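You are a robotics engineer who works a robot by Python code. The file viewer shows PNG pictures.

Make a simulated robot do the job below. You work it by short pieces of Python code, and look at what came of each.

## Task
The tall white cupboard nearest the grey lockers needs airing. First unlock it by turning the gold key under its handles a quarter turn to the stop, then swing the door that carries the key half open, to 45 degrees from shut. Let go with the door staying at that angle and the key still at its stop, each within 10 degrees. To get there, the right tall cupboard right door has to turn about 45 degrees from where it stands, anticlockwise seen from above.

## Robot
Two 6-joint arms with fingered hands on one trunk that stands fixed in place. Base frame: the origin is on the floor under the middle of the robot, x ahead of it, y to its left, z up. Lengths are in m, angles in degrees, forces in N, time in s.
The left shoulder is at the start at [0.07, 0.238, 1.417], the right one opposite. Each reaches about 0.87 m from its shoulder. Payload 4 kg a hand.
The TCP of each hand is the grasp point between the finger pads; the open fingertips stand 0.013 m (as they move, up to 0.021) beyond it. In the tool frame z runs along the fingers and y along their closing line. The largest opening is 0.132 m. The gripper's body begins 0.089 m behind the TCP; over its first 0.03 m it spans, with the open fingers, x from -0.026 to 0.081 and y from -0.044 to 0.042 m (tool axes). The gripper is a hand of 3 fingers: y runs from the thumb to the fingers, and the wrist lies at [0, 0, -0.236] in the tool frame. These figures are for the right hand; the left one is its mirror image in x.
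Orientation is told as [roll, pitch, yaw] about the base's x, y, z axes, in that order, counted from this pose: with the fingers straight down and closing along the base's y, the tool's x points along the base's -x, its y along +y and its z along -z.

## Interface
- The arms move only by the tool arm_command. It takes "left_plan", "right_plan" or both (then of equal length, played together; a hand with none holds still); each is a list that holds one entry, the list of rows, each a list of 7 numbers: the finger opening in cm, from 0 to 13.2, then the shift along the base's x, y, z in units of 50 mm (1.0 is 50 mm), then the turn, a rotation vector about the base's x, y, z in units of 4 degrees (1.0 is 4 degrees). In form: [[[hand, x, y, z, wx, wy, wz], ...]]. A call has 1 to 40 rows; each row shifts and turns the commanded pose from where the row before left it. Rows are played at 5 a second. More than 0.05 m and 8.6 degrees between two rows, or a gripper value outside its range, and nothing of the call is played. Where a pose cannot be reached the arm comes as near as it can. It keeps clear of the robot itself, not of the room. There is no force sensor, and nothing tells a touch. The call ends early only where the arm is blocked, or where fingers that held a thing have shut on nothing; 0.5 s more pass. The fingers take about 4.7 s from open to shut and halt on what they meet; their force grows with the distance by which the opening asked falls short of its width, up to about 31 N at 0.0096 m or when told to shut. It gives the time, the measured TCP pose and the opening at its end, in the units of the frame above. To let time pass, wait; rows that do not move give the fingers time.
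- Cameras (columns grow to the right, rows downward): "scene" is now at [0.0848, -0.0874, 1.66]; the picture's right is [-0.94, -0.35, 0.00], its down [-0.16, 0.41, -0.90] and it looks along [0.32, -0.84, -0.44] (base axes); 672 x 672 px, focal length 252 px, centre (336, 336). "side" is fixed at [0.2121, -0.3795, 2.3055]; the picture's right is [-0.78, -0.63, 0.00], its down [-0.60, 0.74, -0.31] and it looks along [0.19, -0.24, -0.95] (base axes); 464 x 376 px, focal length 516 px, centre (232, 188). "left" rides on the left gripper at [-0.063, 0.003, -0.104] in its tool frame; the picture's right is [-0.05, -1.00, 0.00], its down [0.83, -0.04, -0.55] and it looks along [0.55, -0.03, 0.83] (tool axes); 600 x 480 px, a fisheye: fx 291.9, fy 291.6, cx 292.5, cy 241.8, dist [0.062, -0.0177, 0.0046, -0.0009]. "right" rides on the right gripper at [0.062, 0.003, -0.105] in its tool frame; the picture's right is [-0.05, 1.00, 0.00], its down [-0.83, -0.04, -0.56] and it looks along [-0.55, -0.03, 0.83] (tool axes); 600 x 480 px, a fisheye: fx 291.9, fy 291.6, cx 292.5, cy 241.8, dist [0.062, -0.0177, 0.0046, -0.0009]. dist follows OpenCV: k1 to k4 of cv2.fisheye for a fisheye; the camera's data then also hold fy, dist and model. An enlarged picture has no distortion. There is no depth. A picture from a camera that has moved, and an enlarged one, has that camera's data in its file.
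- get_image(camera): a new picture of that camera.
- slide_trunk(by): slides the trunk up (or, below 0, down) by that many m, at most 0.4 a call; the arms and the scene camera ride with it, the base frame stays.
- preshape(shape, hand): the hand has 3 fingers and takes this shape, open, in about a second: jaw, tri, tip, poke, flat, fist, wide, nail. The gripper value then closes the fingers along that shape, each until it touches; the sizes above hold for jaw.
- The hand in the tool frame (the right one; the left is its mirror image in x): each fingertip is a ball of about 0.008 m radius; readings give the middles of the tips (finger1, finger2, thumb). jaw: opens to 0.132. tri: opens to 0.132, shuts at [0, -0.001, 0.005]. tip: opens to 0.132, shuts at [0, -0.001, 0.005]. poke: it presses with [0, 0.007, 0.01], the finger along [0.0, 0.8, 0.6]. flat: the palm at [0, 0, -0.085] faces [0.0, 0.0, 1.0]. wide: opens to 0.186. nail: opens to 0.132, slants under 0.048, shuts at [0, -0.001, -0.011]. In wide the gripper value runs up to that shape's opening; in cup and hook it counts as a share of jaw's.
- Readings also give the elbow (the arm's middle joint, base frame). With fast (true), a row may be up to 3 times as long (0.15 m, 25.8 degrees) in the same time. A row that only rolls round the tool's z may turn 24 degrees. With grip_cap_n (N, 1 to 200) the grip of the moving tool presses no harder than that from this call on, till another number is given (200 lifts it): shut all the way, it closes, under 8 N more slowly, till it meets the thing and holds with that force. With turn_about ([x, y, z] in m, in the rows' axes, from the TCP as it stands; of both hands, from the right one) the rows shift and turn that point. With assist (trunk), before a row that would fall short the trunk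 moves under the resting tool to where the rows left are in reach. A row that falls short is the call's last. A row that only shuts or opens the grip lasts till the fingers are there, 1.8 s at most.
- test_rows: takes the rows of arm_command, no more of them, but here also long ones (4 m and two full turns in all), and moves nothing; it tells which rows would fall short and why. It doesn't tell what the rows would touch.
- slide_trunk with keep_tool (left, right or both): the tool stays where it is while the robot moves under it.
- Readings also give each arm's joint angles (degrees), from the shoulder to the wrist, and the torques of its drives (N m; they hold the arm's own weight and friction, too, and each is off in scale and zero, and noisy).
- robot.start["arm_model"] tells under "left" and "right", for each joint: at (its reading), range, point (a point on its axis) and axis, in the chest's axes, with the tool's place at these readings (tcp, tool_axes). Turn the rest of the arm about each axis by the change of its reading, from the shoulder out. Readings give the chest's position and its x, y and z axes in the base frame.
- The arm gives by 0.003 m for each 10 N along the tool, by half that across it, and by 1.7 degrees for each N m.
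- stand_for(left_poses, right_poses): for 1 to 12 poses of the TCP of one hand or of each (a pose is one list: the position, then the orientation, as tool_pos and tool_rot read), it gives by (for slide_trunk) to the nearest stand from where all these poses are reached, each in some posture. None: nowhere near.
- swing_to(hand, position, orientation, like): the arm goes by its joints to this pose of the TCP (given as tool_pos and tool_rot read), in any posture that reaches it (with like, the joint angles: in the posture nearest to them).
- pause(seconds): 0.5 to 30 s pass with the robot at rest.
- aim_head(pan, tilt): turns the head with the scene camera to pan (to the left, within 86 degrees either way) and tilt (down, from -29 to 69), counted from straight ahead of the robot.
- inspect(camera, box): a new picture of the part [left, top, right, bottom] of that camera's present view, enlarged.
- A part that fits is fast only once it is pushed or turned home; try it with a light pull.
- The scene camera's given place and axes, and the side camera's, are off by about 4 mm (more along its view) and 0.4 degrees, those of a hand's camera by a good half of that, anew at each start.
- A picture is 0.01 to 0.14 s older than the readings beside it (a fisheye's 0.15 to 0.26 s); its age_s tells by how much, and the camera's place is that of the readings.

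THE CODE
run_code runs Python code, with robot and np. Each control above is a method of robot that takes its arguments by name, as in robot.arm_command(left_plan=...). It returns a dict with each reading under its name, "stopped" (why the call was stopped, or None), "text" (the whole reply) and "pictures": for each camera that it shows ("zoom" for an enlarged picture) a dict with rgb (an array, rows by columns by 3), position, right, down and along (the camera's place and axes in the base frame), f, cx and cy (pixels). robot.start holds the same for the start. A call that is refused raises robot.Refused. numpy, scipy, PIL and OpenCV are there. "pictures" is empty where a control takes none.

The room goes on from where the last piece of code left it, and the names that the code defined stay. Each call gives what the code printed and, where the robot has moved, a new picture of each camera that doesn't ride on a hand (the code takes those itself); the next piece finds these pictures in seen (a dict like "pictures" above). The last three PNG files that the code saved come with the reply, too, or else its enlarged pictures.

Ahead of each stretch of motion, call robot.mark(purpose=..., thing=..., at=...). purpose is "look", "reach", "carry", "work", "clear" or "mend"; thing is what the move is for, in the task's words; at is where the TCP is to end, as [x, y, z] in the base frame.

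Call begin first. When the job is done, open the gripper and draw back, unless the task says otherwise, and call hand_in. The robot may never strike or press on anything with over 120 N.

Request:
begin()

```text
The code runs in /workdir/runs/start0.
time_s: 0.0
left_tool_pos: [0.3149, 0.3251, 1.2586]
left_tool_rot: [0.0, 0.1, 0.0]
left_grip_width: 0.1317
left_shape: jaw
left_fingertips: [[-0.0119, 0.0747, 0.0054], [0.0119, 0.0741, 0.0045], [-0.0003, -0.0749, 0.0043]]
left_joint angles: [10.1, 111.1, 0.0, 140.8, -68.6, 80.5, -42.9]
left_joint torques: [4.54, 9.28, -0.27, -2.18, 0.02, 0.07, 0.02]
left_elbow: [0.0805, 0.5353, 1.534]
right_tool_pos: [0.3194, -0.4893, 1.4313]
right_tool_rot: [0.0, 0.1, 0.0]
right_grip_width: 0.1319
right_shape: jaw
right_fingertips: [[0.0114, 0.0737, 0.0055], [-0.012, 0.0734, 0.0045], [-0.0003, -0.0753, 0.0039]]
right_joint angles: [31.2, 109.0, 0.0, 105.4, -63.4, 115.2, 106.1]
right_joint torques: [4.43, 8.0, 0.44, -2.88, 0.05, -0.02, -0.11]
right_elbow: [0.0409, -0.5424, 1.5212]
trunk travel left (down, up): [-0.863, 0.077]
chest position: [0.0012, 0.0004, 1.4173]
chest axes: [[1.0, 0.0, -0.0012], [0.0, 1.0, 0.0003], [0.0012, -0.0003, 1.0]]
head pan, tilt: [-69.3, 26.1]
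at 0 s; pictures: scene, side
```

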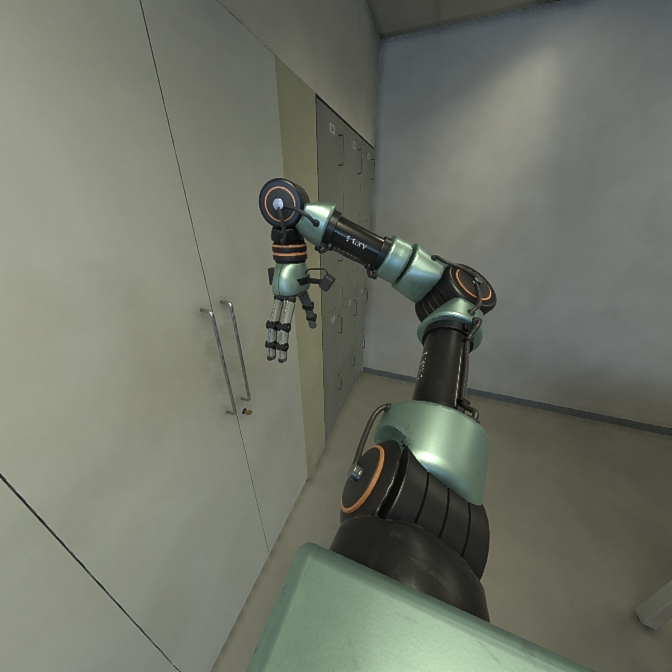

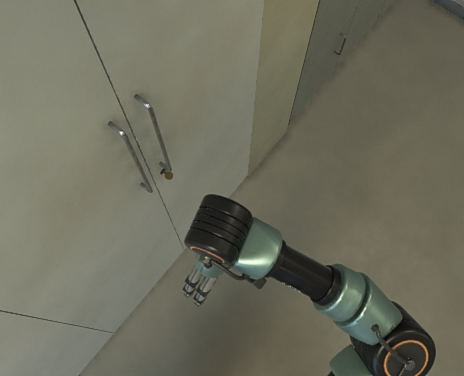

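```python
import json
print(robot.start.keys())
print(robot.start["arm_model"])
for k,v in robot.start["pictures"].items():
    print(k,{a:b for a,b in v.items() if a!='rgb'})
z1=robot.inspect(camera="scene",box=[180,285,320,425])
z2=robot.inspect(camera="side",box=[90,80,210,200])
z3=robot.inspect(camera="side",box=[140,150,190,200])
for z in (z1,z2,z3):
    print({a:(b if a!='rgb' else b.shape) for a,b in z['pictures']['zoom'].items()})
```

```text
dict_keys(['stopped', 'text', 'time_s', 'left_tool_pos', 'left_tool_rot', 'left_grip_width', 'left_shape', 'left_fingertips', 'left_joint angles', 'left_joint torques', 'left_elbow', 'right_tool_pos', 'right_tool_rot', 'right_grip_width', 'right_shape', 'right_fingertips', 'right_joint angles', 'right_joint torques', 'right_elbow', 'trunk travel left (down, up)', 'chest position', 'chest axes', 'head pan, tilt', 'pictures', 'arm_model'])
{'left': {'at': [10.06, 111.11, 0.0, 140.8, -68.62, 80.53, -42.87], 'range': [[-66.0, 170.0], [-23.0, 147.0], [0.0, 0.0], [2.0, 144.0], [-164.0, 164.0], [-115.0, 115.0], [-172.0, 172.0]], 'point': [[0.0683, 0.1683, 0.0005], [0.0683, 0.2381, 0.0004], [0.0622, 0.3278, 0.0345], [0.0775, 0.5371, 0.1193], [0.1669, 0.4818, 0.1135], [0.3109, 0.3267, 0.0785], [0.3109, 0.3267, 0.0235]], 'axis': [[0.0, -1.0, 0.0003], [0.9844, 0.0, 0.1758], [0.0, 0.0, 0.0], [0.164, 0.3599, -0.9185], [-0.6712, 0.723, 0.1634], [0.7329, 0.6803, 0.0006], [-0.0012, 0.0004, 1.0]], 'slides': [False, False, False, False, False, False, False], 'tcp': [0.3111, 0.3266, -0.1579], 'tool_axes': [[-1.0, 0.0, -0.0012], [0.0, 1.0, -0.0004], [0.0012, -0.0004, -1.0]]}, 'right': {'at': [31.17, 108.98, 0.0, 105.42, -63.42, 115.16, 106.06], 'range': [[-66.0, 170.0], [-23.0, 147.0], [0.0, 0.0], [2.0, 144.0], [-164.0, 164.0], [-115.0, 115.0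], [-172.0, 172.0]], 'point': [[0.0683, -0.1675, 0.0006], [0.0683, -0.2373, 0.0006], [0.0521, -0.3282, 0.0273], [0.0398, -0.5404, 0.1053], [0.1295, -0.5422, 0.1605], [0.3159, -0.4883, 0.2518], [0.316, -0.4883, 0.1968]], 'axis': [[0.0, -1.0, 0.0003], [-0.855, -0.0001, -0.5186], [0.0, 0.0, 0.0], [-0.4904, 0.3254, 0.8085], [0.8691, 0.2516, 0.4259], [-0.2774, 0.9607, -0.0014], [0.0012, -0.0012, -1.0]], 'slides': [False, False, False, False, False, False, False], 'tcp': [0.3162, -0.4885, 0.0155], 'tool_axes': [[-1.0, -0.0008, -0.0012], [-0.0008, 1.0, -0.0012], [0.0012, -0.0012, -1.0]]}}
scene {'position': array([ 0.0848, -0.0874,  1.66  ]), 'right': array([-0.9355, -0.3532,  0.001 ]), 'down': array([-0.1566,  0.4123, -0.8975]), 'along': array([ 0.3166, -0.8398, -0.441 ]), 'f': 251.5, 'cx': 336.0, 'cy': 336.0, 'age_s': 0.021}
right {'position': array([ 0.2572, -0.4846,  1.5357]), 'right': array([ 5.140e-02,  9.987e-01, -8.000e-04]), 'down': array([ 0.8307, -0.0423,  0.555 ]), 'along': array([ 0.5542, -0.0291, -0.8319]), 'f': 291.9, 'cx': 292.5, 'cy': 241.8, 'fy': 291.6, 'dist': array([ 0.062 , -0.0177,  0.0046, -0.0009]), 'model': 'fisheye', 'age_s': 0.212}
left {'position': array([0.3766, 0.3292, 1.3617]), 'right': array([ 5.280e-02, -9.986e-01, -2.000e-04]), 'down': array([-0.8298, -0.044 ,  0.5563]), 'along': array([-0.5556, -0.0293, -0.831 ]), 'f': 291.9, 'cx': 292.5, 'cy': 241.8, 'fy': 291.6, 'dist': array([ 0.062 , -0.0177,  0.0046, -0.0009]), 'model': 'fisheye', 'age_s': 0.194}
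side {'position': array([ 0.2121, -0.3795,  2.3055]), 'right': array([-0.7783, -0.6279,  0.    ]), 'down': array([-0.5976,  0.7408, -0.3067]), 'along': array([ 0.1926, -0.2387, -0.9518]), 'f': 516.5, 'cx': 232.0, 'cy': 188.0, 'age_s': 0.125}
{'position': array([ 0.0848, -0.0874,  1.66  ]), 'right': array([-0.9355, -0.3532,  0.001 ]), 'down': array([-0.1566,  0.4123, -0.8975]), 'along': array([ 0.3166, -0.8398, -0.441 ]), 'f': 1207.0, 'cx': 748.8, 'cy': 244.8, 'age_s': 0.021, 'rgb': (672, 672, 3)}
{'position': array([ 0.2121, -0.3795,  2.3055]), 'right': array([-0.7783, -0.6279,  0.    ]), 'down': array([-0.5976,  0.7408, -0.3067]), 'along': array([ 0.1926, -0.2387, -0.9518]), 'f': 1618.4, 'cx': 488.9, 'cy': 338.4, 'age_s': 0.125, 'rgb': (376, 464, 3)}
{'position': array([ 0.2121, -0.3795,  2.3055]), 'right': array([-0.7783, -0.6279,  0.    ]), 'down': array([-0.5976,  0.7408, -0.3067]), 'along': array([ 0.1926, -0.2387, -0.9518]), 'f': 3884.3, 'cx': 735.8, 'cy': 285.8, 'age_s': 0.125, 'rgb': (376, 464, 3)}
at 0 s; pictures: 002_zoom.png, 003_zoom.png, 004_zoom.png
```

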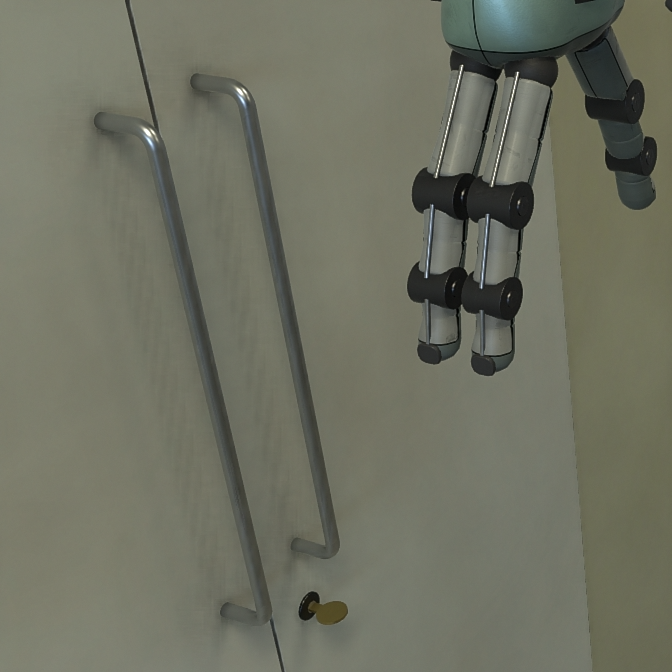

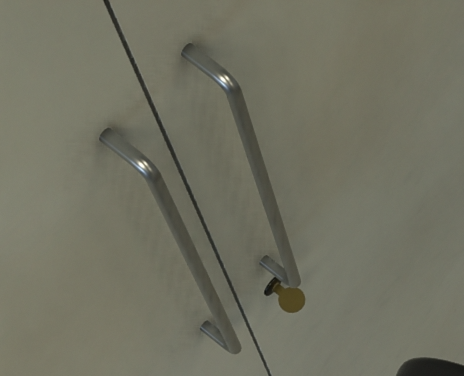

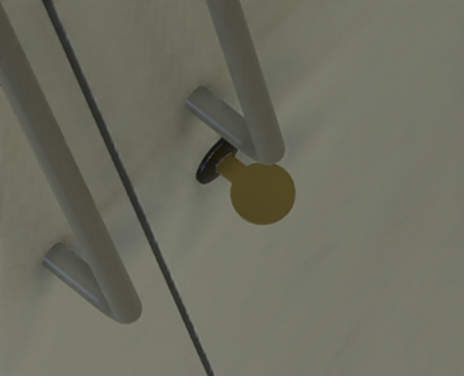

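```python
import cv2
from PIL import Image
def ray(c,u,v):
    if c.get('model')=='fisheye':
        K=np.array([[c['f'],0,c['cx']],[0,c['fy'],c['cy']],[0,0,1]])
        p=cv2.fisheye.undistortPoints(np.array([[[u,v]]],float),K,np.array(c['dist']))[0,0]
        x,y=p
    else:
        x=(u-c['cx'])/c['f'];y=(v-c['cy'])/c.get('fy',c['f'])
    d=np.array(c['right'])*x+np.array(c['down'])*y+np.array(c['along'])
    return np.array(c['position']),d/np.linalg.norm(d)
def tri(*rs):
    A=np.zeros((3,3));b=np.zeros(3)
    for o,d in rs:
        M=np.eye(3)-np.outer(d,d);A+=M;b+=M@o
    p=np.linalg.solve(A,b)
    return p,[round(float(np.linalg.norm(np.cross(p-o,d))),4) for o,d in rs]
def proj(c,p):
    q=np.array(p)-c['position']
    x,y,z=q@c['right'],q@c['down'],q@c['along']
    if c.get('model')=='fisheye':
        r=np.hypot(x,y);th=np.arctan2(r,z);k=c['dist']
        td=th*(1+k[0]*th**2+k[1]*th**4+k[2]*th**6+k[3]*th**8)
        return np.array([c['cx']+c['f']*td*x/r,c['cy']+c['fy']*td*y/r])
    return np.array([c['cx']+c['f']*x/z,c['cy']+c.get('fy',c['f'])*y/z])
def hit(r,p0,n):
    o,d=r;n=np.array(n,float);return o+d*((np.array(p0)-o)@n)/(d@n)
np.set_printoptions(precision=4,suppress=True)
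A=z1['pictures']['zoom'];B=z2['pictures']['zoom'];C=z3['pictures']['zoom']
pts={'Ltop':((100,122),(105,135)),'Rtop':((196,81),(187,50)),'Lbot':((225,611),(204,326)),'Rbot':((295,545),(264,261)),
'rose':((309,605),(271.5,286)),'bow':((331.5,612.5),(291.5,299.5))}
for k,(a,b) in pts.items():
    print(k,*tri(ray(A,*a),ray(B,*b)))
S=robot.start['pictures']['scene'];D=robot.start['pictures']['side']
for n,(c,uv) in {'gapfloor s':(S,(269,556)),'gapfloor d':(D,(185,250)),'hinge s':(S,(307,481)),'hinge d':(D,(247,177)),'Lhinge d':(D,(116,333)),'locker s':(S,(325,445)),'locker d':(D,(289,127))}.items():
    print(n,hit(ray(c,*uv),[0,0,0],[0,0,1]))
z4=robot.inspect(camera="scene",box=[227,390,267,430])
z5=robot.inspect(camera="scene",box=[240,420,380,580])
Image.fromarray(robot.start['pictures']['right']['rgb']).save('r.png')
Image.fromarray(z4['pictures']['zoom']['rgb']).save('z4.png')
Image.fromarray(z5['pictures']['zoom']['rgb']).save('z5.png')
```

```text
Ltop [ 0.6496 -0.5559  1.423 ] [0.0005, 0.0005]
Rtop [ 0.6487 -0.6282  1.4245] [0.0005, 0.0005]
Lbot [ 0.648  -0.5548  1.0652] [0.0008, 0.0008]
Rbot [ 0.6471 -0.6268  1.0667] [0.0005, 0.0005]
rose [ 0.6462 -0.6258  1.0097] [0.0016, 0.0016]
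bow [ 0.6262 -0.6273  1.0077] [0.0009, 0.0009]
gapfloor s [ 0.6653 -0.6086  0.    ]
gapfloor d [ 0.6591 -0.5955  0.    ]
hinge s [ 0.6635 -1.0596  0.    ]
hinge d [ 0.6578 -1.0446  0.    ]
Lhinge d [ 0.6555 -0.1345  0.    ]
locker s [ 0.6641 -1.3787  0.    ]
locker d [ 0.6585 -1.3754  0.    ]
at 0 s; pictures: r.png, z4.png, z5.png
```

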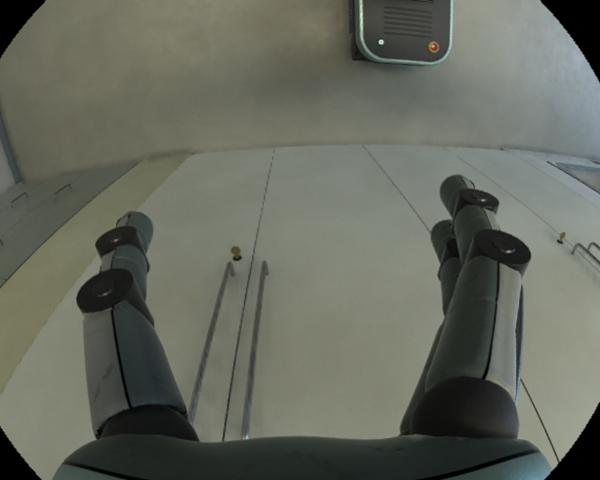

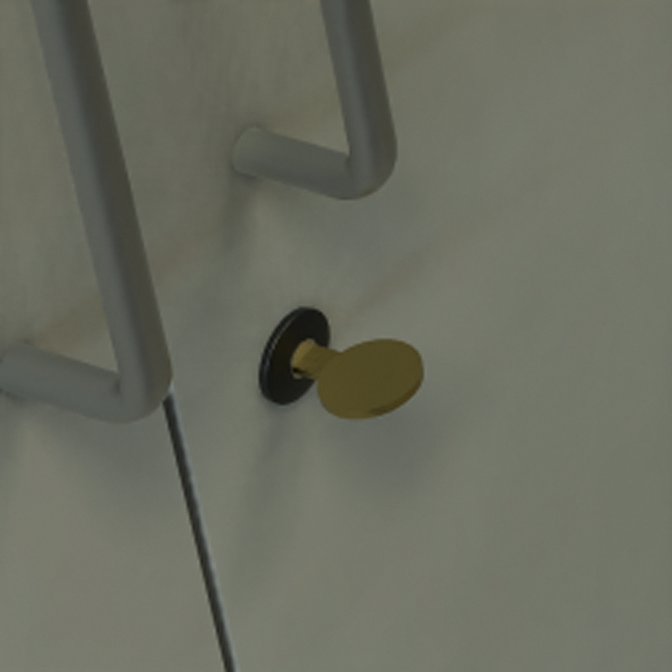

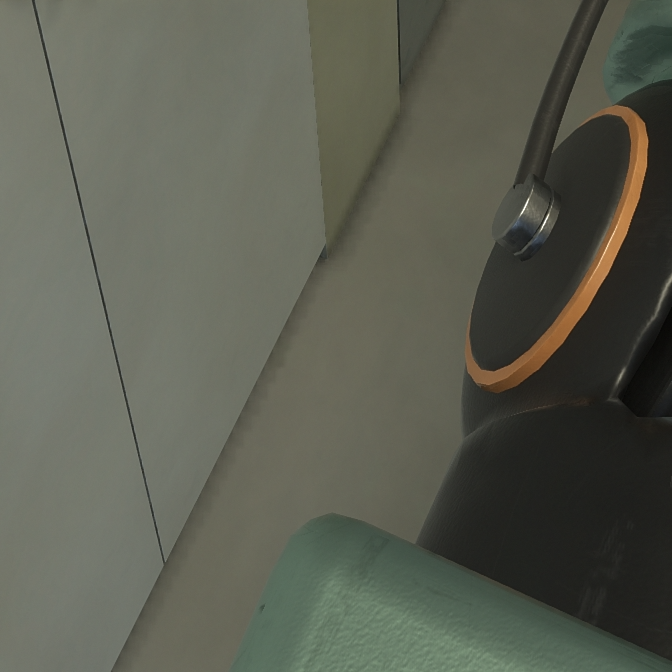

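```python
z6=robot.inspect(camera="right",box=[205,225,285,289])
E=z6['pictures']['zoom'];print({a:(b if a!='rgb' else b.shape) for a,b in E.items()})
z7=robot.inspect(camera="side",box=[180,0,320,200])
F=z7['pictures']['zoom'];print({a:(b if a!='rgb' else b.shape) for a,b in F.items()})
z8=robot.inspect(camera="right",box=[130,130,400,300])
G=z8['pictures']['zoom']
Z4=z4['pictures']['zoom'];Z5=z5['pictures']['zoom']
for n,(c,uv) in {'gap':(Z5,(164,564)),'gap2':(Z5,(35,2)),'hinge':(Z5,(326,244)),'hinge2':(Z5,(308,2)),'hingetop':(S,(275,55)),'gap3':(A,(128,2)),'gapB':(B,(106,1)),'gapB2':(B,(269,374)),'hD':(D,(264,1)),'hD2':(D,(248,172))}.items():
    print(n,hit(ray(c,*uv),[0.648,0,0],[1,0,0]))
```

```text
{'position': array([ 0.2572, -0.4846,  1.5357]), 'right': array([ 0.0514,  0.9987, -0.0008]), 'down': array([ 0.8307, -0.0423,  0.555 ]), 'along': array([ 0.5542, -0.0291, -0.8319]), 'f': 2114.9, 'cx': 654.6, 'cy': 185.5, 'age_s': 0.212, 'rgb': (600, 600, 3)}
{'position': array([ 0.2121, -0.3795,  2.3055]), 'right': array([-0.7783, -0.6279,  0.    ]), 'down': array([-0.5976,  0.7408, -0.3067]), 'along': array([ 0.1926, -0.2387, -0.9518]), 'f': 971.1, 'cx': 198.2, 'cy': 353.4, 'age_s': 0.125, 'rgb': (376, 464, 3)}
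gap [ 0.648  -0.5957  0.0607]
gap2 [ 0.648  -0.5939  0.9931]
hinge [ 0.648  -1.0443  0.0596]
hinge2 [ 0.648  -1.0449  0.5751]
hingetop [ 0.648  -1.0397  2.1002]
gap3 [ 0.648  -0.5907  1.4828]
gapB [ 0.648  -0.5922  1.5335]
gapB2 [ 0.648  -0.589   0.8405]
hD [ 0.648  -1.039   1.2896]
hD2 [ 0.648  -1.0347  0.109 ]
at 0 s; pictures: 007_zoom.png, 008_zoom.png, 009_zoom.png
```

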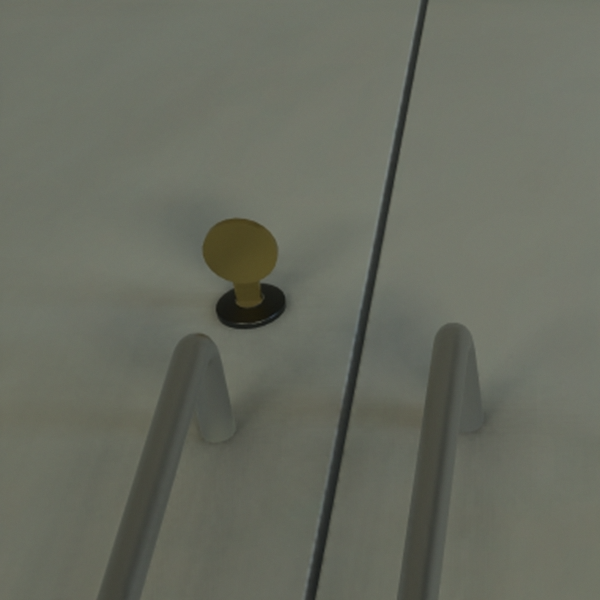

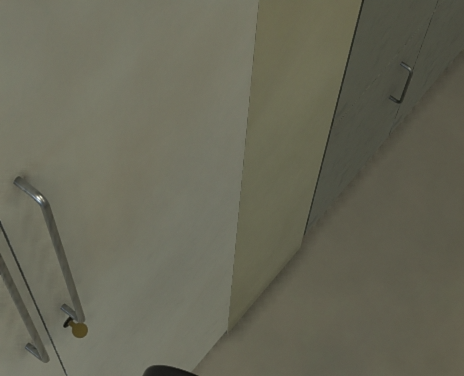

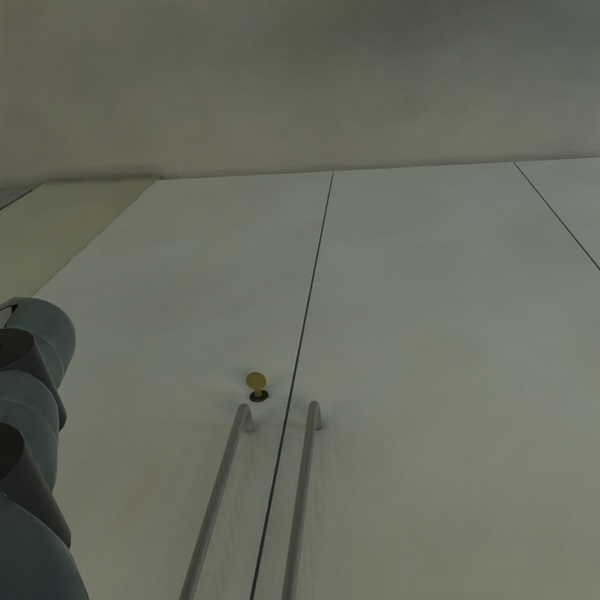

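```python
print('bow',*tri(ray(Z4,370,377),ray(C,263,193),ray(E,240.5,250.5)))
print('bow se',*tri(ray(Z4,370,377),ray(E,240.5,250.5)))
print('bow de',*tri(ray(C,263,193),ray(E,240.5,250.5)))
print('rose',*tri(ray(Z4,296,356),ray(C,216,161),ray(E,251,304)))
print('Rbot',*tri(ray(Z4,247,150),ray(C,195,97),ray(E,218,432)))
print('Lbot',*tri(ray(A,225,611),ray(C,51,252),ray(E,467,422)))
# bar: vertical line from two views
def vline(obs):
    rows=[];b=[]
    for c,u,v in obs:
        o,d=ray(c,u,v);n=np.array([-d[1],d[0]]);n/=np.linalg.norm(n);rows.append(n);b.append(n@o[:2])
    return np.array(rows),np.array(b)
for c,u,v in [(A,250,120),(A,330,530),(Z4,345,5),(B,238,105),(B,290,270),(E,187,365),(E,120,595)]:
    print(hit(ray(c,u,v),[0,-0.6272,0],[0,1,0]))
print('corner',*tri(ray(Z4,366,168),ray(C,264,146),ray(E,196,352)))
for u,v in [(160,180),(333,171),(514,162),(35,293),(253,599),(599,268)]:
    print(hit(ray(G,u,v),[0.648,0,0],[1,0,0]),hit(ray(G,u,v),[0,0,0.04],[0,0,1]))
print('bow dia',75/2114.9*((np.array([0.626,-0.627,1.008])-E['position'])@E['along']),'bar',38/2114.9*((np.array([0.61,-0.627,1.1])-E['position'])@E['along']))
from scipy.spatial.transform import Rotation as Rot
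from scipy.optimize import least_squares
M=robot.start['arm_model']['right']
def fk(q,chest=np.array([0.0012,0.0004,1.4173]),M=M,full=False):
    R=np.eye(3);t=np.zeros(3);P=[]
    for i in range(7):
        p=np.array(M['point'][i]);a=np.array(M['axis'][i])
        P.append(R@p+t+chest)
        if np.linalg.norm(a)<0.5: continue
        Ri=Rot.from_rotvec(a/np.linalg.norm(a)*np.radians(q[i]-M['at'][i])).as_matrix()
        t=R@(p-Ri@p)+t;R=R@Ri
    pos=R@np.array(M['tcp'])+t+chest;Rt=R@np.array(M['tool_axes']).T
    return (pos,Rt,P) if full else (pos,Rt)
R0=np.diag([-1.,1,-1])
def rpy2R(r): return Rot.from_euler('xyz',r,degrees=True).as_matrix()@R0
def R2rpy(R): return Rot.from_matrix(R@R0.T).as_euler('xyz',degrees=True)
idx=[0,1,3,4,5,6]
lo=np.array(M['range'])[idx,0];hi=np.array(M['range'])[idx,1]
def ik(p,R,q0,chest=np.array([0.0012,0.0004,1.4173])):
    def f(x):
        q=np.zeros(7);q[idx]=x;pp,RR=fk(q,chest)
        return np.r_[pp-p,0.3*Rot.from_matrix(RR@R.T).as_rotvec()]
    s=least_squares(f,np.clip(np.array(q0)[idx],lo+1e-3,hi-1e-3),bounds=(lo,hi))
    q=np.zeros(7);q[idx]=s.x
    return q,np.linalg.norm(s.fun)
print(fk(robot.start['right_joint angles']))
```

```text
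bow [ 0.6266 -0.6291  1.0068] [0.0004, 0.0021, 0.0021]
bow se [ 0.63   -0.6325  1.0023] [0.0002, 0.0002]
bow de [ 0.6257 -0.6286  1.0091] [0.0021, 0.0021]
rose [ 0.6471 -0.6285  1.0068] [0.0008, 0.0029, 0.0027]
Rbot [ 0.6489 -0.6293  1.0657] [0.0005, 0.002, 0.0023]
Lbot [ 0.6509 -0.5577  1.0626] [0.0008, 0.0021, 0.0022]
[ 0.6121 -0.6272  1.4045]
[ 0.611  -0.6272  1.0909]
[ 0.611  -0.6272  1.1172]
[ 0.6108 -0.6272  1.3997]
[ 0.6148 -0.6272  1.0996]
[ 0.6022 -0.6272  1.0943]
[ 0.6027 -0.6272  1.1793]
corner [ 0.6172 -0.63    1.0691] [0.0005, 0.0021, 0.0019]
[ 0.648  -1.0256  0.0899] [ 0.6615 -1.0443  0.04  ]
[ 0.648  -0.5943  0.0901] [ 0.6615 -0.5981  0.04  ]
[ 0.648  -0.1519  0.0941] [ 0.6627 -0.1395  0.04  ]
[ 0.648  -1.0393  0.7069] [ 0.9625 -1.4857  0.04  ]
[ 0.648  -0.5938  1.2681] [ 2.4416 -1.095   0.04  ]
[ 0.648  -0.1493  0.7117] [0.9666 0.1241 0.04  ]
bow dia 0.022963015863634216 bar 0.010100112695635727
(array([ 0.3172, -0.4882,  1.433 ]), array([[-1.    ,  0.0002,  0.0011],
       [ 0.0002,  1.    , -0.0012],
       [-0.0011, -0.0012, -1.    ]]))
at 0 s; pictures: none, as the robot has not moved
```

```python
def Rx(a): return Rot.from_euler('x',a,degrees=True).as_matrix()
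def Ry(a): return Rot.from_euler('y',a,degrees=True).as_matrix()
def Rz(a): return Rot.from_euler('z',a,degrees=True).as_matrix()
Rf=Ry(-90)@R0
print(Rf)
rng=np.random.default_rng(0)
def allik(p,R,dz,n=14):
    out=[]
    ch=np.array([0.0012,0.0004,1.4173+dz])
    for i in range(n):
        q0=np.zeros(7);q0[idx]=rng.uniform(lo,hi)
        q,e=ik(p,R,q0,ch)
        if e<1e-3 and not any(np.abs(q-o).max()<2 for o in out): out.append(q)
    return out
np.set_printoptions(precision=3,suppress=True,linewidth=150)
for dz in (-0.1,-0.2,-0.3,-0.4):
    print('dz',dz)
    for nm,p,R in [('key thumb up',[0.622,-0.628,1.008],Rx(-90)@Rf),('key fingers up',[0.622,-0.628,1.008],Rx(90)@Rf),('handle',[0.618,-0.63,1.13],Rz(-20)@Rf),('open',[0.336,-0.772,1.13],Rz(15)@Rf)]:
        for q in allik(np.array(p),R,dz):
            print('  ',nm,q.round(0),fk(q,np.array([0,0,1.4173+dz]),full=True)[2][3])
```

```text
[[-0.  0.  1.]
 [ 0.  1.  0.]
 [-1.  0. -0.]]
dz -0.1
   key thumb up [   7.   48.    0.   55.  -11.   30. -122.] [ 0.126 -0.477  1.11 ]
   key fingers up [  7.  48.   0.  55. -11.  30.  58.] [ 0.126 -0.477  1.11 ]
   handle [  -7.   64.    0.   91.  138.   22. -163.] [ 0.082 -0.526  1.177]
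   handle [ -7.  64.   0.  91. -42. -22.  17.] [ 0.082 -0.526  1.177]
   open [-57.  83.   0.  33.  51.  90. -31.] [ 0.053 -0.556  1.273]
   open [ -57.   83.    0.   33. -129.  -90.  149.] [ 0.053 -0.556  1.272]
dz -0.2
   key thumb up [  -2.   63.    0.   74.    7.   17. -123.] [ 0.093 -0.523  1.072]
   key fingers up [-2. 63.  0. 74.  7. 17. 57.] [ 0.093 -0.523  1.072]
   key fingers up [ -65.  117.    0.   74.  -71.  -59. -163.] [ 0.212 -0.523  1.252]
dz -0.3
dz -0.4
at 0 s; pictures: none, as the robot has not moved
```

```python
H=np.array([0.650,-1.040]);bar=np.array([0.612,-0.628])
def doorpose(a,rel,z,up=False,deep=0.006,pitch=0):
    b=H+Rz(a)[:2,:2]@(bar-H)
    R=Rz(a+rel)@Ry(pitch)@(Rx(180) if up else np.eye(3))@Rf
    return np.r_[b,z]+R[:,2]*deep,R
np.set_printoptions(precision=3,suppress=True,linewidth=170)
for dz,z,r0,r1 in [(-0.08,1.13,-20,-30),(-0.08,1.13,0,-35),(-0.08,1.13,-10,-35),(-0.08,1.18,0,-30),(-0.1,1.12,0,-30),(-0.06,1.12,-10,-35),(-0.06,1.12,-25,-35)]:
    print(dz,z,r0,r1)
    ch=np.array([0.0012,0.0004,1.4173+dz])
    q,e=ik(np.array([0.621,-0.628,1.008]),Rx(90)@Rf,[7,48,0,55,-11,30,58],ch);print('  key',q.round(0),round(e,4))
    q=np.array([-57,83,0,33,51,90,-31.])
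    for a in (45,36,27,18,9,4,0):
        p,R=doorpose(a,r0+(r1-r0)*a/45,z)
        q,e=ik(p,R,q,ch);print('  ',a,q.round(0),round(e,4))
```

```text
-0.08 1.13 -20 -30
  key [ 10.  46.   0.  50. -13.  33.  56.] 0.0
   45 [-27.  74.   0.  24.  21.  89. -24.] 0.0
   36 [-66.  88.   0.  49.  66.  82. -45.] 0.0289
   27 [-60.  90.   0.  62.  73.  70. -58.] 0.0501
   18 [-50.  90.   0.  78.  87.  55. -79.] 0.0463
   9 [ -40.   90.    0.   90.  109.   43. -105.] 0.0151
   4 [ -20.   73.    0.   91.  118.   26. -132.] 0.0
   0 [  -6.   61.    0.   89.  133.   20. -161.] 0.0
-0.08 1.13 0 -35
  key [ 10.  46.   0.  50. -13.  33.  56.] 0.0
   45 [-66.  85.   0.  39.  62.  87. -37.] 0.0027
   36 [-66.  88.   0.  49.  66.  82. -45.] 0.0289
   27 [-59.  90.   0.  59.  67.  72. -53.] 0.0403
   18 [-50.  90.   0.  69.  68.  58. -61.] 0.0335
   9 [-40.  90.   0.  78.  74.  43. -70.] 0.0083
   4 [-55. 106.   0.  78.  97.  53. -75.] 0.0
   0 [-63. 115.   0.  75. 107.  58. -74.] 0.0
-0.08 1.13 -10 -35
  key [ 10.  46.   0.  50. -13.  33.  56.] 0.0
   45 [-66.  85.   0.  39.  62.  87. -37.] 0.0027
   36 [-66.  88.   0.  50.  68.  81. -46.] 0.0336
   27 [-60.  90.   0.  62.  72.  70. -57.] 0.0483
   18 [-50.  90.   0.  74.  79.  56. -71.] 0.0421
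   9 [-41.  90.   0.  84.  92.  42. -88.] 0.0146
   4 [-50. 104.   0.  86. 111.  49. -92.] 0.0
   0 [-60. 115.   0.  83. 123.  56. -89.] 0.0
-0.08 1.18 0 -30
  key [ 10.  46.   0.  50. -13.  33.  56.] 0.0
   45 [-66.  87.   0.  31.  60.  94. -29.] 0.0074
   36 [-63.  90.   0.  39.  61.  88. -35.] 0.0409
   27 [-52.  90.   0.  51.  56.  75. -41.] 0.0583
   18 [-43.  90.   0.  63.  57.  59. -49.] 0.0557
   9 [-34.  90.   0.  75.  64.  41. -60.] 0.0321
   4 [-30.  90.   0.  80.  70.  32. -68.] 0.0106
   0 [-43. 104.   0.  80.  94.  42. -76.] 0.0
-0.1 1.12 0 -30
  key [  7.  48.   0.  56. -11.  30.  58.] 0.0
   45 [-38.  78.   0.  28.  31.  89. -26.] 0.0
   36 [-66.  89.   0.  45.  64.  85. -41.] 0.0237
   27 [-57.  90.   0.  56.  62.  74. -48.] 0.039
   18 [-48.  90.   0.  67.  64.  59. -56.] 0.0355
   9 [-39.  90.   0.  77.  70.  43. -67.] 0.0124
   4 [-50. 103.   0.  79.  92.  49. -74.] 0.0
   0 [-60. 113.   0.  76. 105.  55. -74.] 0.0
-0.06 1.12 -10 -35
  key [ 13.  43.   0.  44. -15.  37.  55.] 0.0
   45 [-39.  74.   0.  33.  34.  82. -32.] 0.0
   36 [-66.  87.   0.  53.  68.  78. -50.] 0.0178
   27 [-63.  90.   0.  65.  75.  70. -61.] 0.0304
   18 [-53.  90.   0.  76.  82.  56. -74.] 0.0237
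   9 [-35.  82.   0.  84.  85.  36. -89.] 0.0
   4 [-15.  67.   0.  82.  71.  18. -92.] 0.0
   0 [ -5.  59.   0.  79.  63.  10. -93.] 0.0
-0.06 1.12 -25 -35
  key [ 13.  43.   0.  44. -15.  37.  55.] 0.0
   45 [-39.  74.   0.  33.  34.  82. -32.] 0.0
   36 [-66.  87.   0.  55.  70.  77. -52.] 0.0243
   27 [-63.  90.   0.  69.  83.  68. -69.] 0.0398
   18 [-53.  90.   0.  84.  98.  55. -90.] 0.0301
   9 [ -32.   79.    0.   92.  114.   37. -120.] 0.0
   4 [ -13.   62.    0.   90.  123.   25. -149.] 0.0
   0 [  -2.   53.    0.   86.  132.   23. -168.] 0.0
at 0 s; pictures: none, as the robot has not moved
```

```python
for dz,z,r0,r1 in [(0,1.12,0,-35),(0,1.14,0,-35),(-0.03,1.12,0,-35),(-0.03,1.12,-15,-35),(-0.02,1.12,0,-35),(-0.02,1.12,-20,-35)]:
    print(dz,z,r0,r1)
    ch=np.array([0.0012,0.0004,1.4173+dz])
    q,e=ik(np.array([0.621,-0.628,1.008]),Rx(90)@Rf,[7,48,0,55,-11,30,58],ch);print('  key',q.round(0),round(e,4))
    q[6]-=90
    for a in (0,4,9,18,27,36,45):
        p,R=doorpose(a,r0+(r1-r0)*a/45,z)
        q,e=ik(p,R,q,ch);print('  ',a,q.round(0),round(e,4))
print(robot.stand_for(right_poses=[list(map(float,[0.621,-0.628,1.008,*R2rpy(Rx(90)@Rf)]))])['text'])
```

```text
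0 1.12 0 -35
  key [ 31.  37.   0.  11. -22.  55.  46.] 0.0078
   0 [  5.  50.   0.  59.  -8.  28. -33.] 0.0
   4 [ -3.  55.   0.  63.   4.  29. -39.] 0.0
   9 [-13.  60.   0.  67.  18.  33. -47.] 0.0
   18 [-29.  69.   0.  67.  38.  45. -54.] 0.0
   27 [-40.  73.   0.  61.  44.  58. -52.] 0.0
   36 [-36.  69.   0.  46.  32.  69. -41.] 0.0
   45 [ -5.  63.   0.  11.  -0.  89. -27.] 0.0102
0 1.14 0 -35
  key [ 31.  37.   0.  11. -22.  55.  46.] 0.0078
   0 [  3.  53.   0.  63.  -5.  25. -32.] 0.0
   4 [ -6.  58.   0.  67.  10.  27. -41.] 0.0
   9 [-17.  64.   0.  70.  27.  32. -51.] 0.0
   18 [-38.  77.   0.  71.  52.  47. -60.] 0.0
   27 [-57.  85.   0.  65.  65.  65. -59.] 0.0
   36 [-48.  76.   0.  52.  46.  71. -46.] 0.0
   45 [ -5.  65.   0.  11.   0.  90. -26.] 0.0032
-0.03 1.12 0 -35
  key [ 20.  40.   0.  30. -18.  45.  51.] 0.0
   0 [  2.  55.   0.  65.  -3.  24. -32.] 0.0
   4 [ -7.  60.   0.  69.  13.  26. -42.] 0.0
   9 [-19.  67.   0.  72.  33.  31. -53.] 0.0
   18 [-46.  83.   0.  73.  63.  52. -64.] 0.0
   27 [-64.  90.   0.  65.  73.  70. -61.] 0.005
   36 [-56.  81.   0.  54.  56.  73. -49.] 0.0
   45 [ -9.  66.   0.  14.   4.  89. -25.] 0.0
-0.03 1.12 -15 -35
  key [ 20.  40.   0.  30. -18.  45.  51.] 0.0
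   0 [  -3.   53.    0.   78.   81.   11. -117.] 0.0
   4 [ -11.   59.    0.   81.   77.   17. -106.] 0.0
   9 [-24.  69.   0.  83.  78.  27. -95.] 0.0
   18 [-55.  90.   0.  80.  89.  56. -81.] 0.0071
   27 [-65.  90.   0.  69.  80.  68. -67.] 0.0146
   36 [-66.  86.   0.  57.  69.  75. -54.] 0.0029
   45 [ -9.  66.   0.  14.   4.  89. -25.] 0.0
-0.02 1.12 0 -35
  key [ 25.  39.   0.  22. -20.  50.  49.] 0.0
   0 [  3.  53.   0.  63.  -5.  25. -32.] 0.0
   4 [ -6.  58.   0.  67.  10.  27. -41.] 0.0
   9 [-17.  64.   0.  70.  27.  32. -51.] 0.0
   18 [-38.  77.   0.  71.  52.  47. -60.] 0.0
   27 [-57.  85.   0.  65.  65.  65. -59.] 0.0
   36 [-48.  76.   0.  52.  46.  71. -46.] 0.0
   45 [ -5.  65.   0.  11.   0.  90. -26.] 0.0032
-0.02 1.12 -20 -35
  key [ 25.  39.   0.  22. -20.  50.  49.] 0.0
   0 [  -2.   49.    0.   79.  102.   14. -141.] 0.0
   4 [ -10.   56.    0.   82.   93.   18. -125.] 0.0
   9 [ -22.   65.    0.   84.   86.   26. -107.] 0.0
   18 [-56.  90.   0.  82.  95.  56. -86.] 0.0022
   27 [-65.  90.   0.  71.  83.  67. -70.] 0.0108
   36 [-63.  83.   0.  58.  66.  73. -55.] 0.0
   45 [ -5.  65.   0.  11.   0.  90. -26.] 0.0032
by: -0.2
at 0 s; pictures: scene, side
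```

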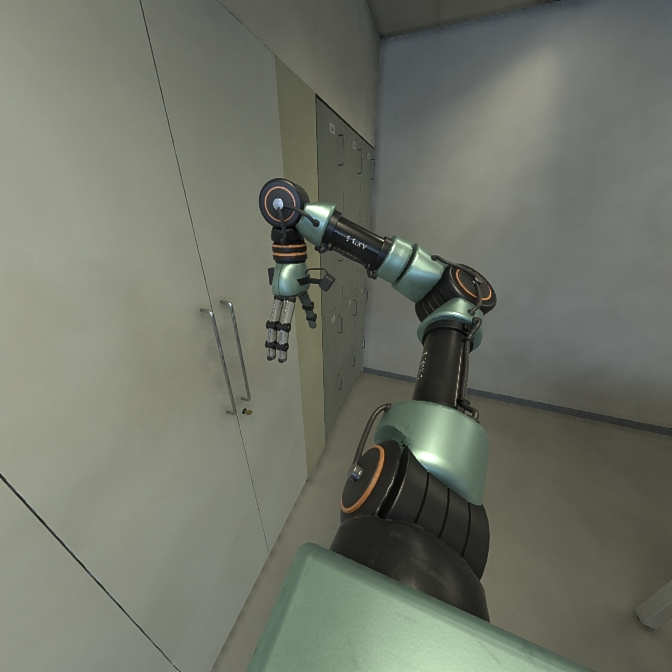

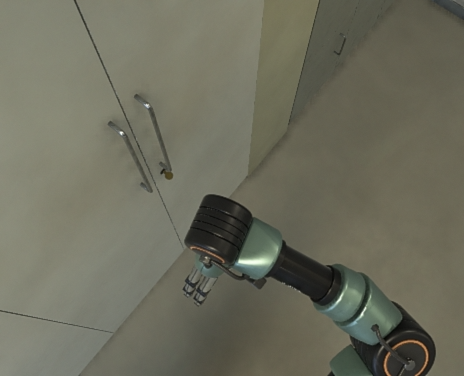

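```python
from scipy.spatial.transform import Slerp
def rows_from(p0,R0_,poses):
    rows=[];p=np.array(p0,float);R=R0_
    for g,pp,RR in poses:
        rv=Rot.from_matrix(RR@R.T).as_rotvec(degrees=True)
        rows.append([float(g),*map(float,(np.array(pp)-p)/0.05),*map(float,rv/4)])
        p=np.array(pp,float);R=RR
    return rows
cur_p=np.array(robot.start['right_tool_pos']);cur_R=rpy2R(robot.start['right_tool_rot'])
Rk=Rx(90)@Rf
def ease(n): 
    t=np.arange(1,n+1)/n; return t*t*(3-2*t)
def seg(p0,Ra,p1,Rb,n,g0,g1,e=True):
    s=ease(n) if e else np.arange(1,n+1)/n
    sl=Slerp([0,1],Rot.from_matrix([Ra,Rb]))
    return [(g0+(g1-g0)*(i+1)/n,np.array(p0)+(np.array(p1)-np.array(p0))*t,sl(min(t,1)).as_matrix()) for i,t in enumerate(s)]
dz=-0.045
ch=np.array([0.0012,0.0004,1.4173+dz])
q=np.array(robot.start['right_joint angles'])
for g,p,R in seg(cur_p+[0,0,dz],cur_R,[0.56,-0.628,1.008],Rk,10,13,4,False):
    q,e=ik(p,R,q,ch);print(p,q.round(0),round(e,4),p-0.236*R[:,2])
print('door')
q=np.array([2,55,0,65,-3,24,-32.])
for a in (0,5,10,15,20,25,30,35,40,45):
    yaw=np.interp(a,[0,15,30,45],[0,12,14,6])
    p,R=doorpose(a,yaw-a,1.115,pitch=-4)
    q,e=ik(p,R,q,ch);print('  ',a,q.round(0),round(e,4))
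```

```text
[ 0.343 -0.503  1.348] [ 33.  97.   0. 101. -71. 115. 112.] 0.0222 [ 0.314 -0.53   1.581]
[ 0.368 -0.517  1.311] [ 33.  90.   0.  94. -76. 111. 113.] 0.0493 [ 0.306 -0.566  1.533]
[ 0.392 -0.531  1.273] [ 24.  90.   0.  86. -73.  99. 111.] 0.0731 [ 0.297 -0.596  1.479]
[ 0.416 -0.545  1.235] [ 13.  90.   0.  77. -65.  85. 105.] 0.0893 [ 0.289 -0.62   1.419]
[ 0.44  -0.559  1.197] [ -2.  90.   0.  69. -48.  70.  93.] 0.0946 [ 0.283 -0.637  1.355]
[ 0.464 -0.573  1.159] [-21.  90.   0.  65. -18.  54.  73.] 0.0848 [ 0.28  -0.648  1.287]
[ 0.488 -0.586  1.121] [-37.  90.   0.  70.  20.  44.  46.] 0.057 [ 0.282 -0.652  1.217]
[ 0.512 -0.6    1.084] [-47.  90.   0.  77.  52.  41.  23.] 0.0146 [ 0.29  -0.649  1.146]
[ 0.536 -0.614  1.046] [-19.  63.   0.  71.  14.  31.  42.] 0.0 [ 0.303 -0.641  1.076]
[ 0.56  -0.628  1.008] [-3. 48.  0. 55.  3. 37. 45.] 0.0 [ 0.324 -0.628  1.008]
door
   0 [  2.  54.   0.  64.   3.  27. -39.] 0.0
   5 [ -6.  59.   0.  65.  12.  34. -41.] 0.0
   10 [-14.  64.   0.  65.  18.  42. -42.] 0.0
   15 [-19.  68.   0.  61.  21.  52. -40.] 0.0
   20 [-28.  72.   0.  60.  30.  58. -44.] 0.0
   25 [-34.  74.   0.  57.  35.  65. -44.] 0.0
   30 [-35.  73.   0.  51.  33.  71. -41.] 0.0
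   35 [-40.  74.   0.  48.  39.  74. -42.] 0.0
   40 [-40.  73.   0.  43.  39.  77. -40.] 0.0
   45 [-33.  69.   0.  33.  32.  80. -35.] 0.0
at 0 s; pictures: none, as the robot has not moved
```

```python
qs=np.array(robot.start['right_joint angles'])
qg,e=ik(np.array([0.565,-0.628,1.008]),Rk,[-3,48,0,55,3,37,45],ch)
path=[]
for t in np.linspace(0,1,13)[1:]:
    q=qs+(qg-qs)*t;p,R,P=fk(q,ch,full=True)
    tips=[p+R@np.array(v) for v in ([0,0.08,0.01],[0,-0.08,0.01])]
    print(round(t,2),p,R[:,2],'wrist',P[5],'maxx',round(max(x[0] for x in tips),3))
    path.append((13,p-[0,0,dz],R))
rows=rows_from(cur_p,cur_R,path+[(4,np.array([0.621,-0.628,1.008-dz]),Rk),(4,np.array([0.621,-0.628,1.008-dz]),Rx(92)@Rk),(4,np.array([0.621,-0.628,1.008-dz]),Rk),(4,np.array([0.621,-0.628,1.008-dz]),Rx(-92)@Rk)])
print(robot.test_rows(right_plan=[rows])['text'])
```

```text
0.08 [ 0.354 -0.464  1.369] [ 0.061  0.226 -0.972] wrist [ 0.34  -0.518  1.599] maxx 0.363
0.17 [ 0.389 -0.442  1.357] [ 0.121  0.44  -0.89 ] wrist [ 0.361 -0.546  1.567] maxx 0.406
0.25 [ 0.423 -0.425  1.349] [ 0.185  0.624 -0.759] wrist [ 0.38  -0.573  1.529] maxx 0.446
0.33 [ 0.457 -0.417  1.344] [ 0.262  0.762 -0.592] wrist [ 0.395 -0.597  1.484] maxx 0.485
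0.42 [ 0.491 -0.419  1.338] [ 0.353  0.843 -0.406] wrist [ 0.407 -0.618  1.434] maxx 0.522
0.5 [ 0.523 -0.432  1.328] [ 0.459  0.861 -0.219] wrist [ 0.414 -0.635  1.379] maxx 0.556
0.58 [ 0.552 -0.455  1.308] [ 0.577  0.815 -0.053] wrist [ 0.416 -0.648  1.321] maxx 0.587
0.67 [ 0.577 -0.487  1.277] [0.698 0.712 0.075] wrist [ 0.412 -0.656  1.259] maxx 0.611
0.75 [ 0.593 -0.525  1.231] [0.813 0.562 0.149] wrist [ 0.401 -0.658  1.195] maxx 0.625
0.83 [ 0.599 -0.564  1.17 ] [0.91  0.382 0.161] wrist [ 0.384 -0.654  1.132] maxx 0.626
0.92 [ 0.59  -0.6    1.095] [0.976 0.188 0.11 ] wrist [ 0.359 -0.644  1.069] maxx 0.61
1.0 [ 0.565 -0.628  1.008] [ 1.  0. -0.] wrist [ 0.329 -0.628  1.008] maxx 0.575
right hand would fall short: row 4, 5 (row 4: the arm can't take that pose from this posture; short by 0.016 m and 7.0 degrees; another posture of the arm reaches the last pose; with assist the robot looks for a place from which the rows are in reach)
right fingertips at the last pose, as now bent (base frame): [[0.625, -0.554, 1.039], [0.625, -0.553, 1.063], [0.624, -0.703, 1.056]]
at 0 s; pictures: scene, side
```

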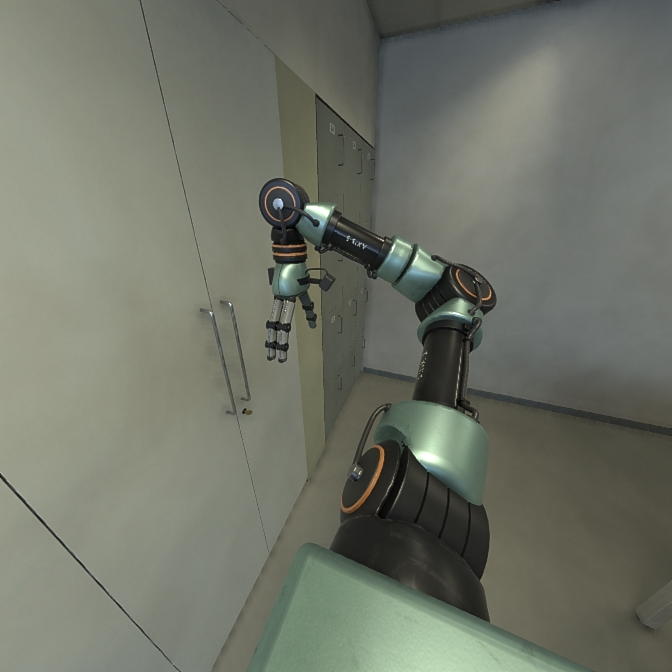

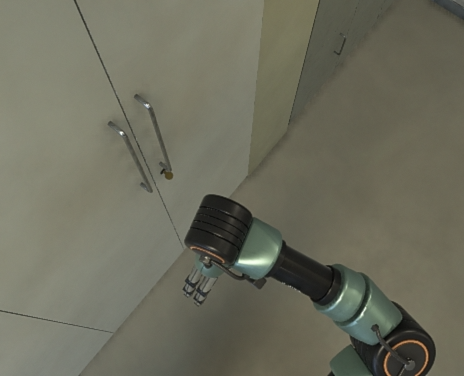

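```python
from scipy.optimize import minimize
pS,RS=fk(qs,ch);pG=np.array([0.565,-0.628,1.008])
def cost(x,show=False):
    qm=np.zeros(7);qm[idx]=x
    L=0;Aa=0;p0,Ra=pS,RS;pen=0
    for t in np.linspace(0,1,9)[1:]:
        p,R=fk(qs+(qm-qs)*t,ch)
        L+=np.linalg.norm(p-p0);Aa+=Rot.from_matrix(R@Ra.T).magnitude();p0,Ra=p,R
        mx=max((p+R@np.array(v))[0] for v in ([0,0.085,0.013],[0,-0.085,0.013]))
        pen+=100*max(0,mx-0.53)**2
        if show: print(round(t,2),p,R[:,2],round(mx,3))
    L+=np.linalg.norm(pG-p0);Aa+=Rot.from_matrix(Rk@Ra.T).magnitude()
    return L+0.2*Aa+pen+0.001*max(0,qm[1]-60)**2+0.001*max(0,qm[5]-105)**2
res=minimize(cost,np.array([-5,60,80,-30,60,60.]),method='Powell',options={'maxiter':12,'xtol':0.1,'ftol':1e-4})
qm=np.zeros(7);qm[idx]=res.x;print(qm,res.fun,np.linalg.norm(pG-pS)+0.2*Rot.from_matrix(Rk@RS.T).magnitude());cost(res.x,True)
pm,Rm=fk(qm,ch);q=qm
for g,p,R in seg(pm,Rm,pG,Rk,6,13,4,False):
    q,e=ik(p,R,q,ch);print(p,q.round(0),round(e,4))
print(R2rpy(Rm))
```

```text
[ 30.544  60.217   0.     50.729 -96.063  89.914  67.644] 0.9526016809663792 0.8936262951507126
0.12 [ 0.355 -0.509  1.376] [ 0.104  0.096 -0.99 ] 0.357
0.25 [ 0.391 -0.533  1.358] [ 0.193  0.181 -0.964] 0.395
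0.38 [ 0.423 -0.556  1.333] [ 0.269  0.25  -0.93 ] 0.429
0.5 [ 0.453 -0.578  1.299] [ 0.33   0.304 -0.894] 0.458
0.62 [ 0.478 -0.597  1.256] [ 0.374  0.345 -0.861] 0.483
0.75 [ 0.498 -0.609  1.204] [ 0.402  0.376 -0.835] 0.504
0.88 [ 0.513 -0.614  1.145] [ 0.412  0.4   -0.819] 0.521
1.0 [ 0.522 -0.609  1.079] [ 0.404  0.422 -0.812] 0.532
[ 0.529 -0.612  1.067] [ 21.  63.   0.  51. -79.  78.  70.] 0.0
[ 0.536 -0.615  1.055] [ 11.  63.   0.  52. -62.  66.  71.] 0.0
[ 0.544 -0.618  1.043] [  4.  62.   0.  53. -45.  56.  68.] 0.0
[ 0.551 -0.622  1.032] [ -1.  59.   0.  54. -30.  48.  63.] 0.0
[ 0.558 -0.625  1.02 ] [ -2.  53.   0.  54. -14.  41.  56.] 0.0
[ 0.565 -0.628  1.008] [-1. 47.  0. 54.  1. 37. 46.] 0.0
[ 30.607 -19.428 -14.396]
at 0 s; pictures: none, as the robot has not moved
```

```python
def cost2(x,show=False):
    qm=np.zeros(7);qm[idx]=x
    L=0;p0,Ra=pS,RS;pen=0
    for t in np.linspace(0,1,9)[1:]:
        p,R=fk(qs+(qm-qs)*t,ch)
        L+=np.hypot(np.linalg.norm(p-p0),0.25*Rot.from_matrix(R@Ra.T).magnitude());p0,Ra=p,R
        mx=max((p+R@np.array(v))[0] for v in ([0,0.085,0.013],[0,-0.085,0.013]))
        pen+=100*max(0,mx-0.53)**2
        if show: print(round(t,2),p,R[:,2],round(mx,3))
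    L+=np.hypot(np.linalg.norm(pG-p0),0.25*Rot.from_matrix(Rk@Ra.T).magnitude())
    return L+pen+0.001*max(0,qm[1]-66)**2+0.001*max(0,qm[5]-105)**2+100*max(0,0.13-np.linalg.norm(pG-p0))**2
res=minimize(lambda x:100*cost2(x*30),np.array([0,64,70,-50,65,70.])/30,method='BFGS',options={'maxiter':40})
qm=np.zeros(7);qm[idx]=res.x*30;print(qm,res.fun);cost2(res.x*30,True)
pm,Rm=fk(qm,ch);q=qm
for g,p,R in seg(pm,Rm,pG,Rk,6,13,4,False):
    q,e=ik(p,R,q,ch);print(p,q.round(0),round(e,4))
print(R2rpy(Rm),np.degrees(Rot.from_matrix(Rk@Rm.T).magnitude()))
```

```text
[ 35.454  67.765   0.     81.267 -92.971 105.597 112.47 ] 75.40922114729428
0.12 [ 0.341 -0.499  1.376] [ 0.061  0.051 -0.997] 0.345
0.25 [ 0.365 -0.508  1.363] [ 0.115  0.102 -0.988] 0.373
0.38 [ 0.388 -0.516  1.347] [ 0.162  0.151 -0.975] 0.4
0.5 [ 0.412 -0.522  1.329] [ 0.202  0.197 -0.959] 0.427
0.62 [ 0.435 -0.526  1.309] [ 0.236  0.241 -0.941] 0.454
0.75 [ 0.458 -0.528  1.287] [ 0.263  0.282 -0.923] 0.481
0.88 [ 0.48  -0.526  1.263] [ 0.283  0.32  -0.904] 0.506
1.0 [ 0.502 -0.521  1.237] [ 0.297  0.356 -0.886] 0.531
[ 0.512 -0.539  1.199] [  2.  90.   0.  81. -60.  68. 106.] 0.0068
[ 0.523 -0.557  1.161] [-11.  90.   0.  76. -42.  52.  95.] 0.0222
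[ 0.533 -0.575  1.122] [-26.  90.   0.  74.  -9.  38.  71.] 0.0199
[ 0.544 -0.592  1.084] [-29.  82.   0.  77.  12.  31.  52.] 0.0
[ 0.554 -0.61   1.046] [-13.  61.   0.  68.  -2.  31.  55.] 0.0
[ 0.565 -0.628  1.008] [-1. 47.  0. 54.  1. 37. 46.] 0.0
[ 26.449  -8.205 -23.809] 86.06920903887979
at 0 s; pictures: none, as the robot has not moved
```

```python
sl=Slerp([0,1],Rot.from_matrix([RS,Rk]))
for pm,f in [([0.47,-0.59,1.07],0.6),([0.46,-0.59,1.05],0.7),([0.48,-0.6,1.05],0.6)]:
    Rm=sl(f).as_matrix();pm=np.array(pm)
    qm,e=ik(pm,Rm,[0,55,0,60,-30,50,60],ch);print(pm,f,qm.round(0),round(e,4),cost2(qm[idx],True))
    q=qm
    for g,p,R in seg(pm,Rm,pG,Rk,4,13,4,False):
        q,e=ik(p,R,q,ch);print('   ',p,q.round(0),round(e,4))
```

```text
0.12 [ 0.355 -0.456  1.353] [-0.01   0.248 -0.969] 0.364
0.25 [ 0.389 -0.429  1.322] [ 0.005  0.477 -0.879] 0.404
0.38 [ 0.425 -0.414  1.294] [ 0.068  0.657 -0.751] 0.44
0.5 [ 0.46  -0.414  1.264] [ 0.183  0.768 -0.614] 0.474
0.62 [ 0.492 -0.435  1.225] [ 0.342  0.794 -0.504] 0.504
0.75 [ 0.514 -0.475  1.176] [ 0.516  0.731 -0.446] 0.52
0.88 [ 0.517 -0.533  1.116] [ 0.67   0.588 -0.453] 0.536
1.0 [ 0.494 -0.605  1.05 ] [ 0.764  0.381 -0.52 ] 0.528
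[ 0.47 -0.59  1.07] 0.6 [-39.  90.   0.  70.   7.  43.  48.] 0.04 1.707417486377918
    [ 0.494 -0.599  1.054] [-46.  90.   0.  74.  34.  39.  31.] 0.0133
    [ 0.517 -0.609  1.039] [-26.  71.   0.  72.  10.  33.  45.] 0.0
    [ 0.541 -0.619  1.024] [-12.  57.   0.  64.   1.  34.  49.] 0.0
    [ 0.565 -0.628  1.008] [-1. 47.  0. 54.  1. 37. 46.] 0.0
0.12 [ 0.347 -0.439  1.348] [-0.065  0.309 -0.949] 0.362
0.25 [ 0.375 -0.397  1.321] [-0.091  0.592 -0.801] 0.396
0.38 [ 0.407 -0.37   1.302] [-0.037  0.806 -0.591] 0.43
0.5 [ 0.446 -0.368  1.279] [ 0.113  0.919 -0.377] 0.469
0.62 [ 0.485 -0.392  1.243] [ 0.335  0.916 -0.22 ] 0.507
0.75 [ 0.512 -0.443  1.187] [ 0.579  0.799 -0.164] 0.531
0.88 [ 0.513 -0.515  1.113] [ 0.779  0.587 -0.221] 0.524
1.0 [ 0.475 -0.6    1.03 ] [ 0.874  0.317 -0.369] 0.507
[ 0.46 -0.59  1.05] 0.7 [-52.  90.   0.  74.  41.  45.  24.] 0.0315 1.7423616917633107
    [ 0.486 -0.599  1.04 ] [-53.  90.   0.  78.  55.  44.  17.] 0.0026
    [ 0.512 -0.609  1.029] [-25.  66.   0.  72.  15.  33.  40.] 0.0
    [ 0.539 -0.619  1.018] [-12.  56.   0.  64.   5.  34.  46.] 0.0
    [ 0.565 -0.628  1.008] [-1. 47.  0. 54.  1. 37. 46.] 0.0
0.12 [ 0.355 -0.454  1.352] [-0.01   0.255 -0.967] 0.366
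0.25 [ 0.391 -0.425  1.321] [ 0.005  0.488 -0.873] 0.406
0.38 [ 0.427 -0.408  1.293] [ 0.071  0.671 -0.738] 0.443
0.5 [ 0.463 -0.409  1.262] [ 0.192  0.779 -0.597] 0.479
0.62 [ 0.496 -0.43   1.223] [ 0.357  0.798 -0.486] 0.509
0.75 [ 0.517 -0.472  1.172] [ 0.536  0.725 -0.433] 0.525
0.88 [ 0.519 -0.533  1.109] [ 0.689  0.568 -0.45 ] 0.539
1.0 [ 0.492 -0.607  1.039] [ 0.773  0.349 -0.529] 0.528
[ 0.48 -0.6   1.05] 0.6 [-41.  90.   0.  71.  10.  40.  46.] 0.0202 1.766721262023893
    [ 0.501 -0.607  1.04 ] [-38.  83.   0.  74.  18.  35.  40.] 0.0
    [ 0.522 -0.614  1.029] [-20.  66.   0.  68.  -2.  34.  52.] 0.0
    [ 0.544 -0.621  1.018] [-10.  56.   0.  62.  -3.  35.  51.] 0.0
    [ 0.565 -0.628  1.008] [-1. 47.  0. 54.  1. 37. 46.] 0.0
at 0 s; pictures: none, as the robot has not moved
```

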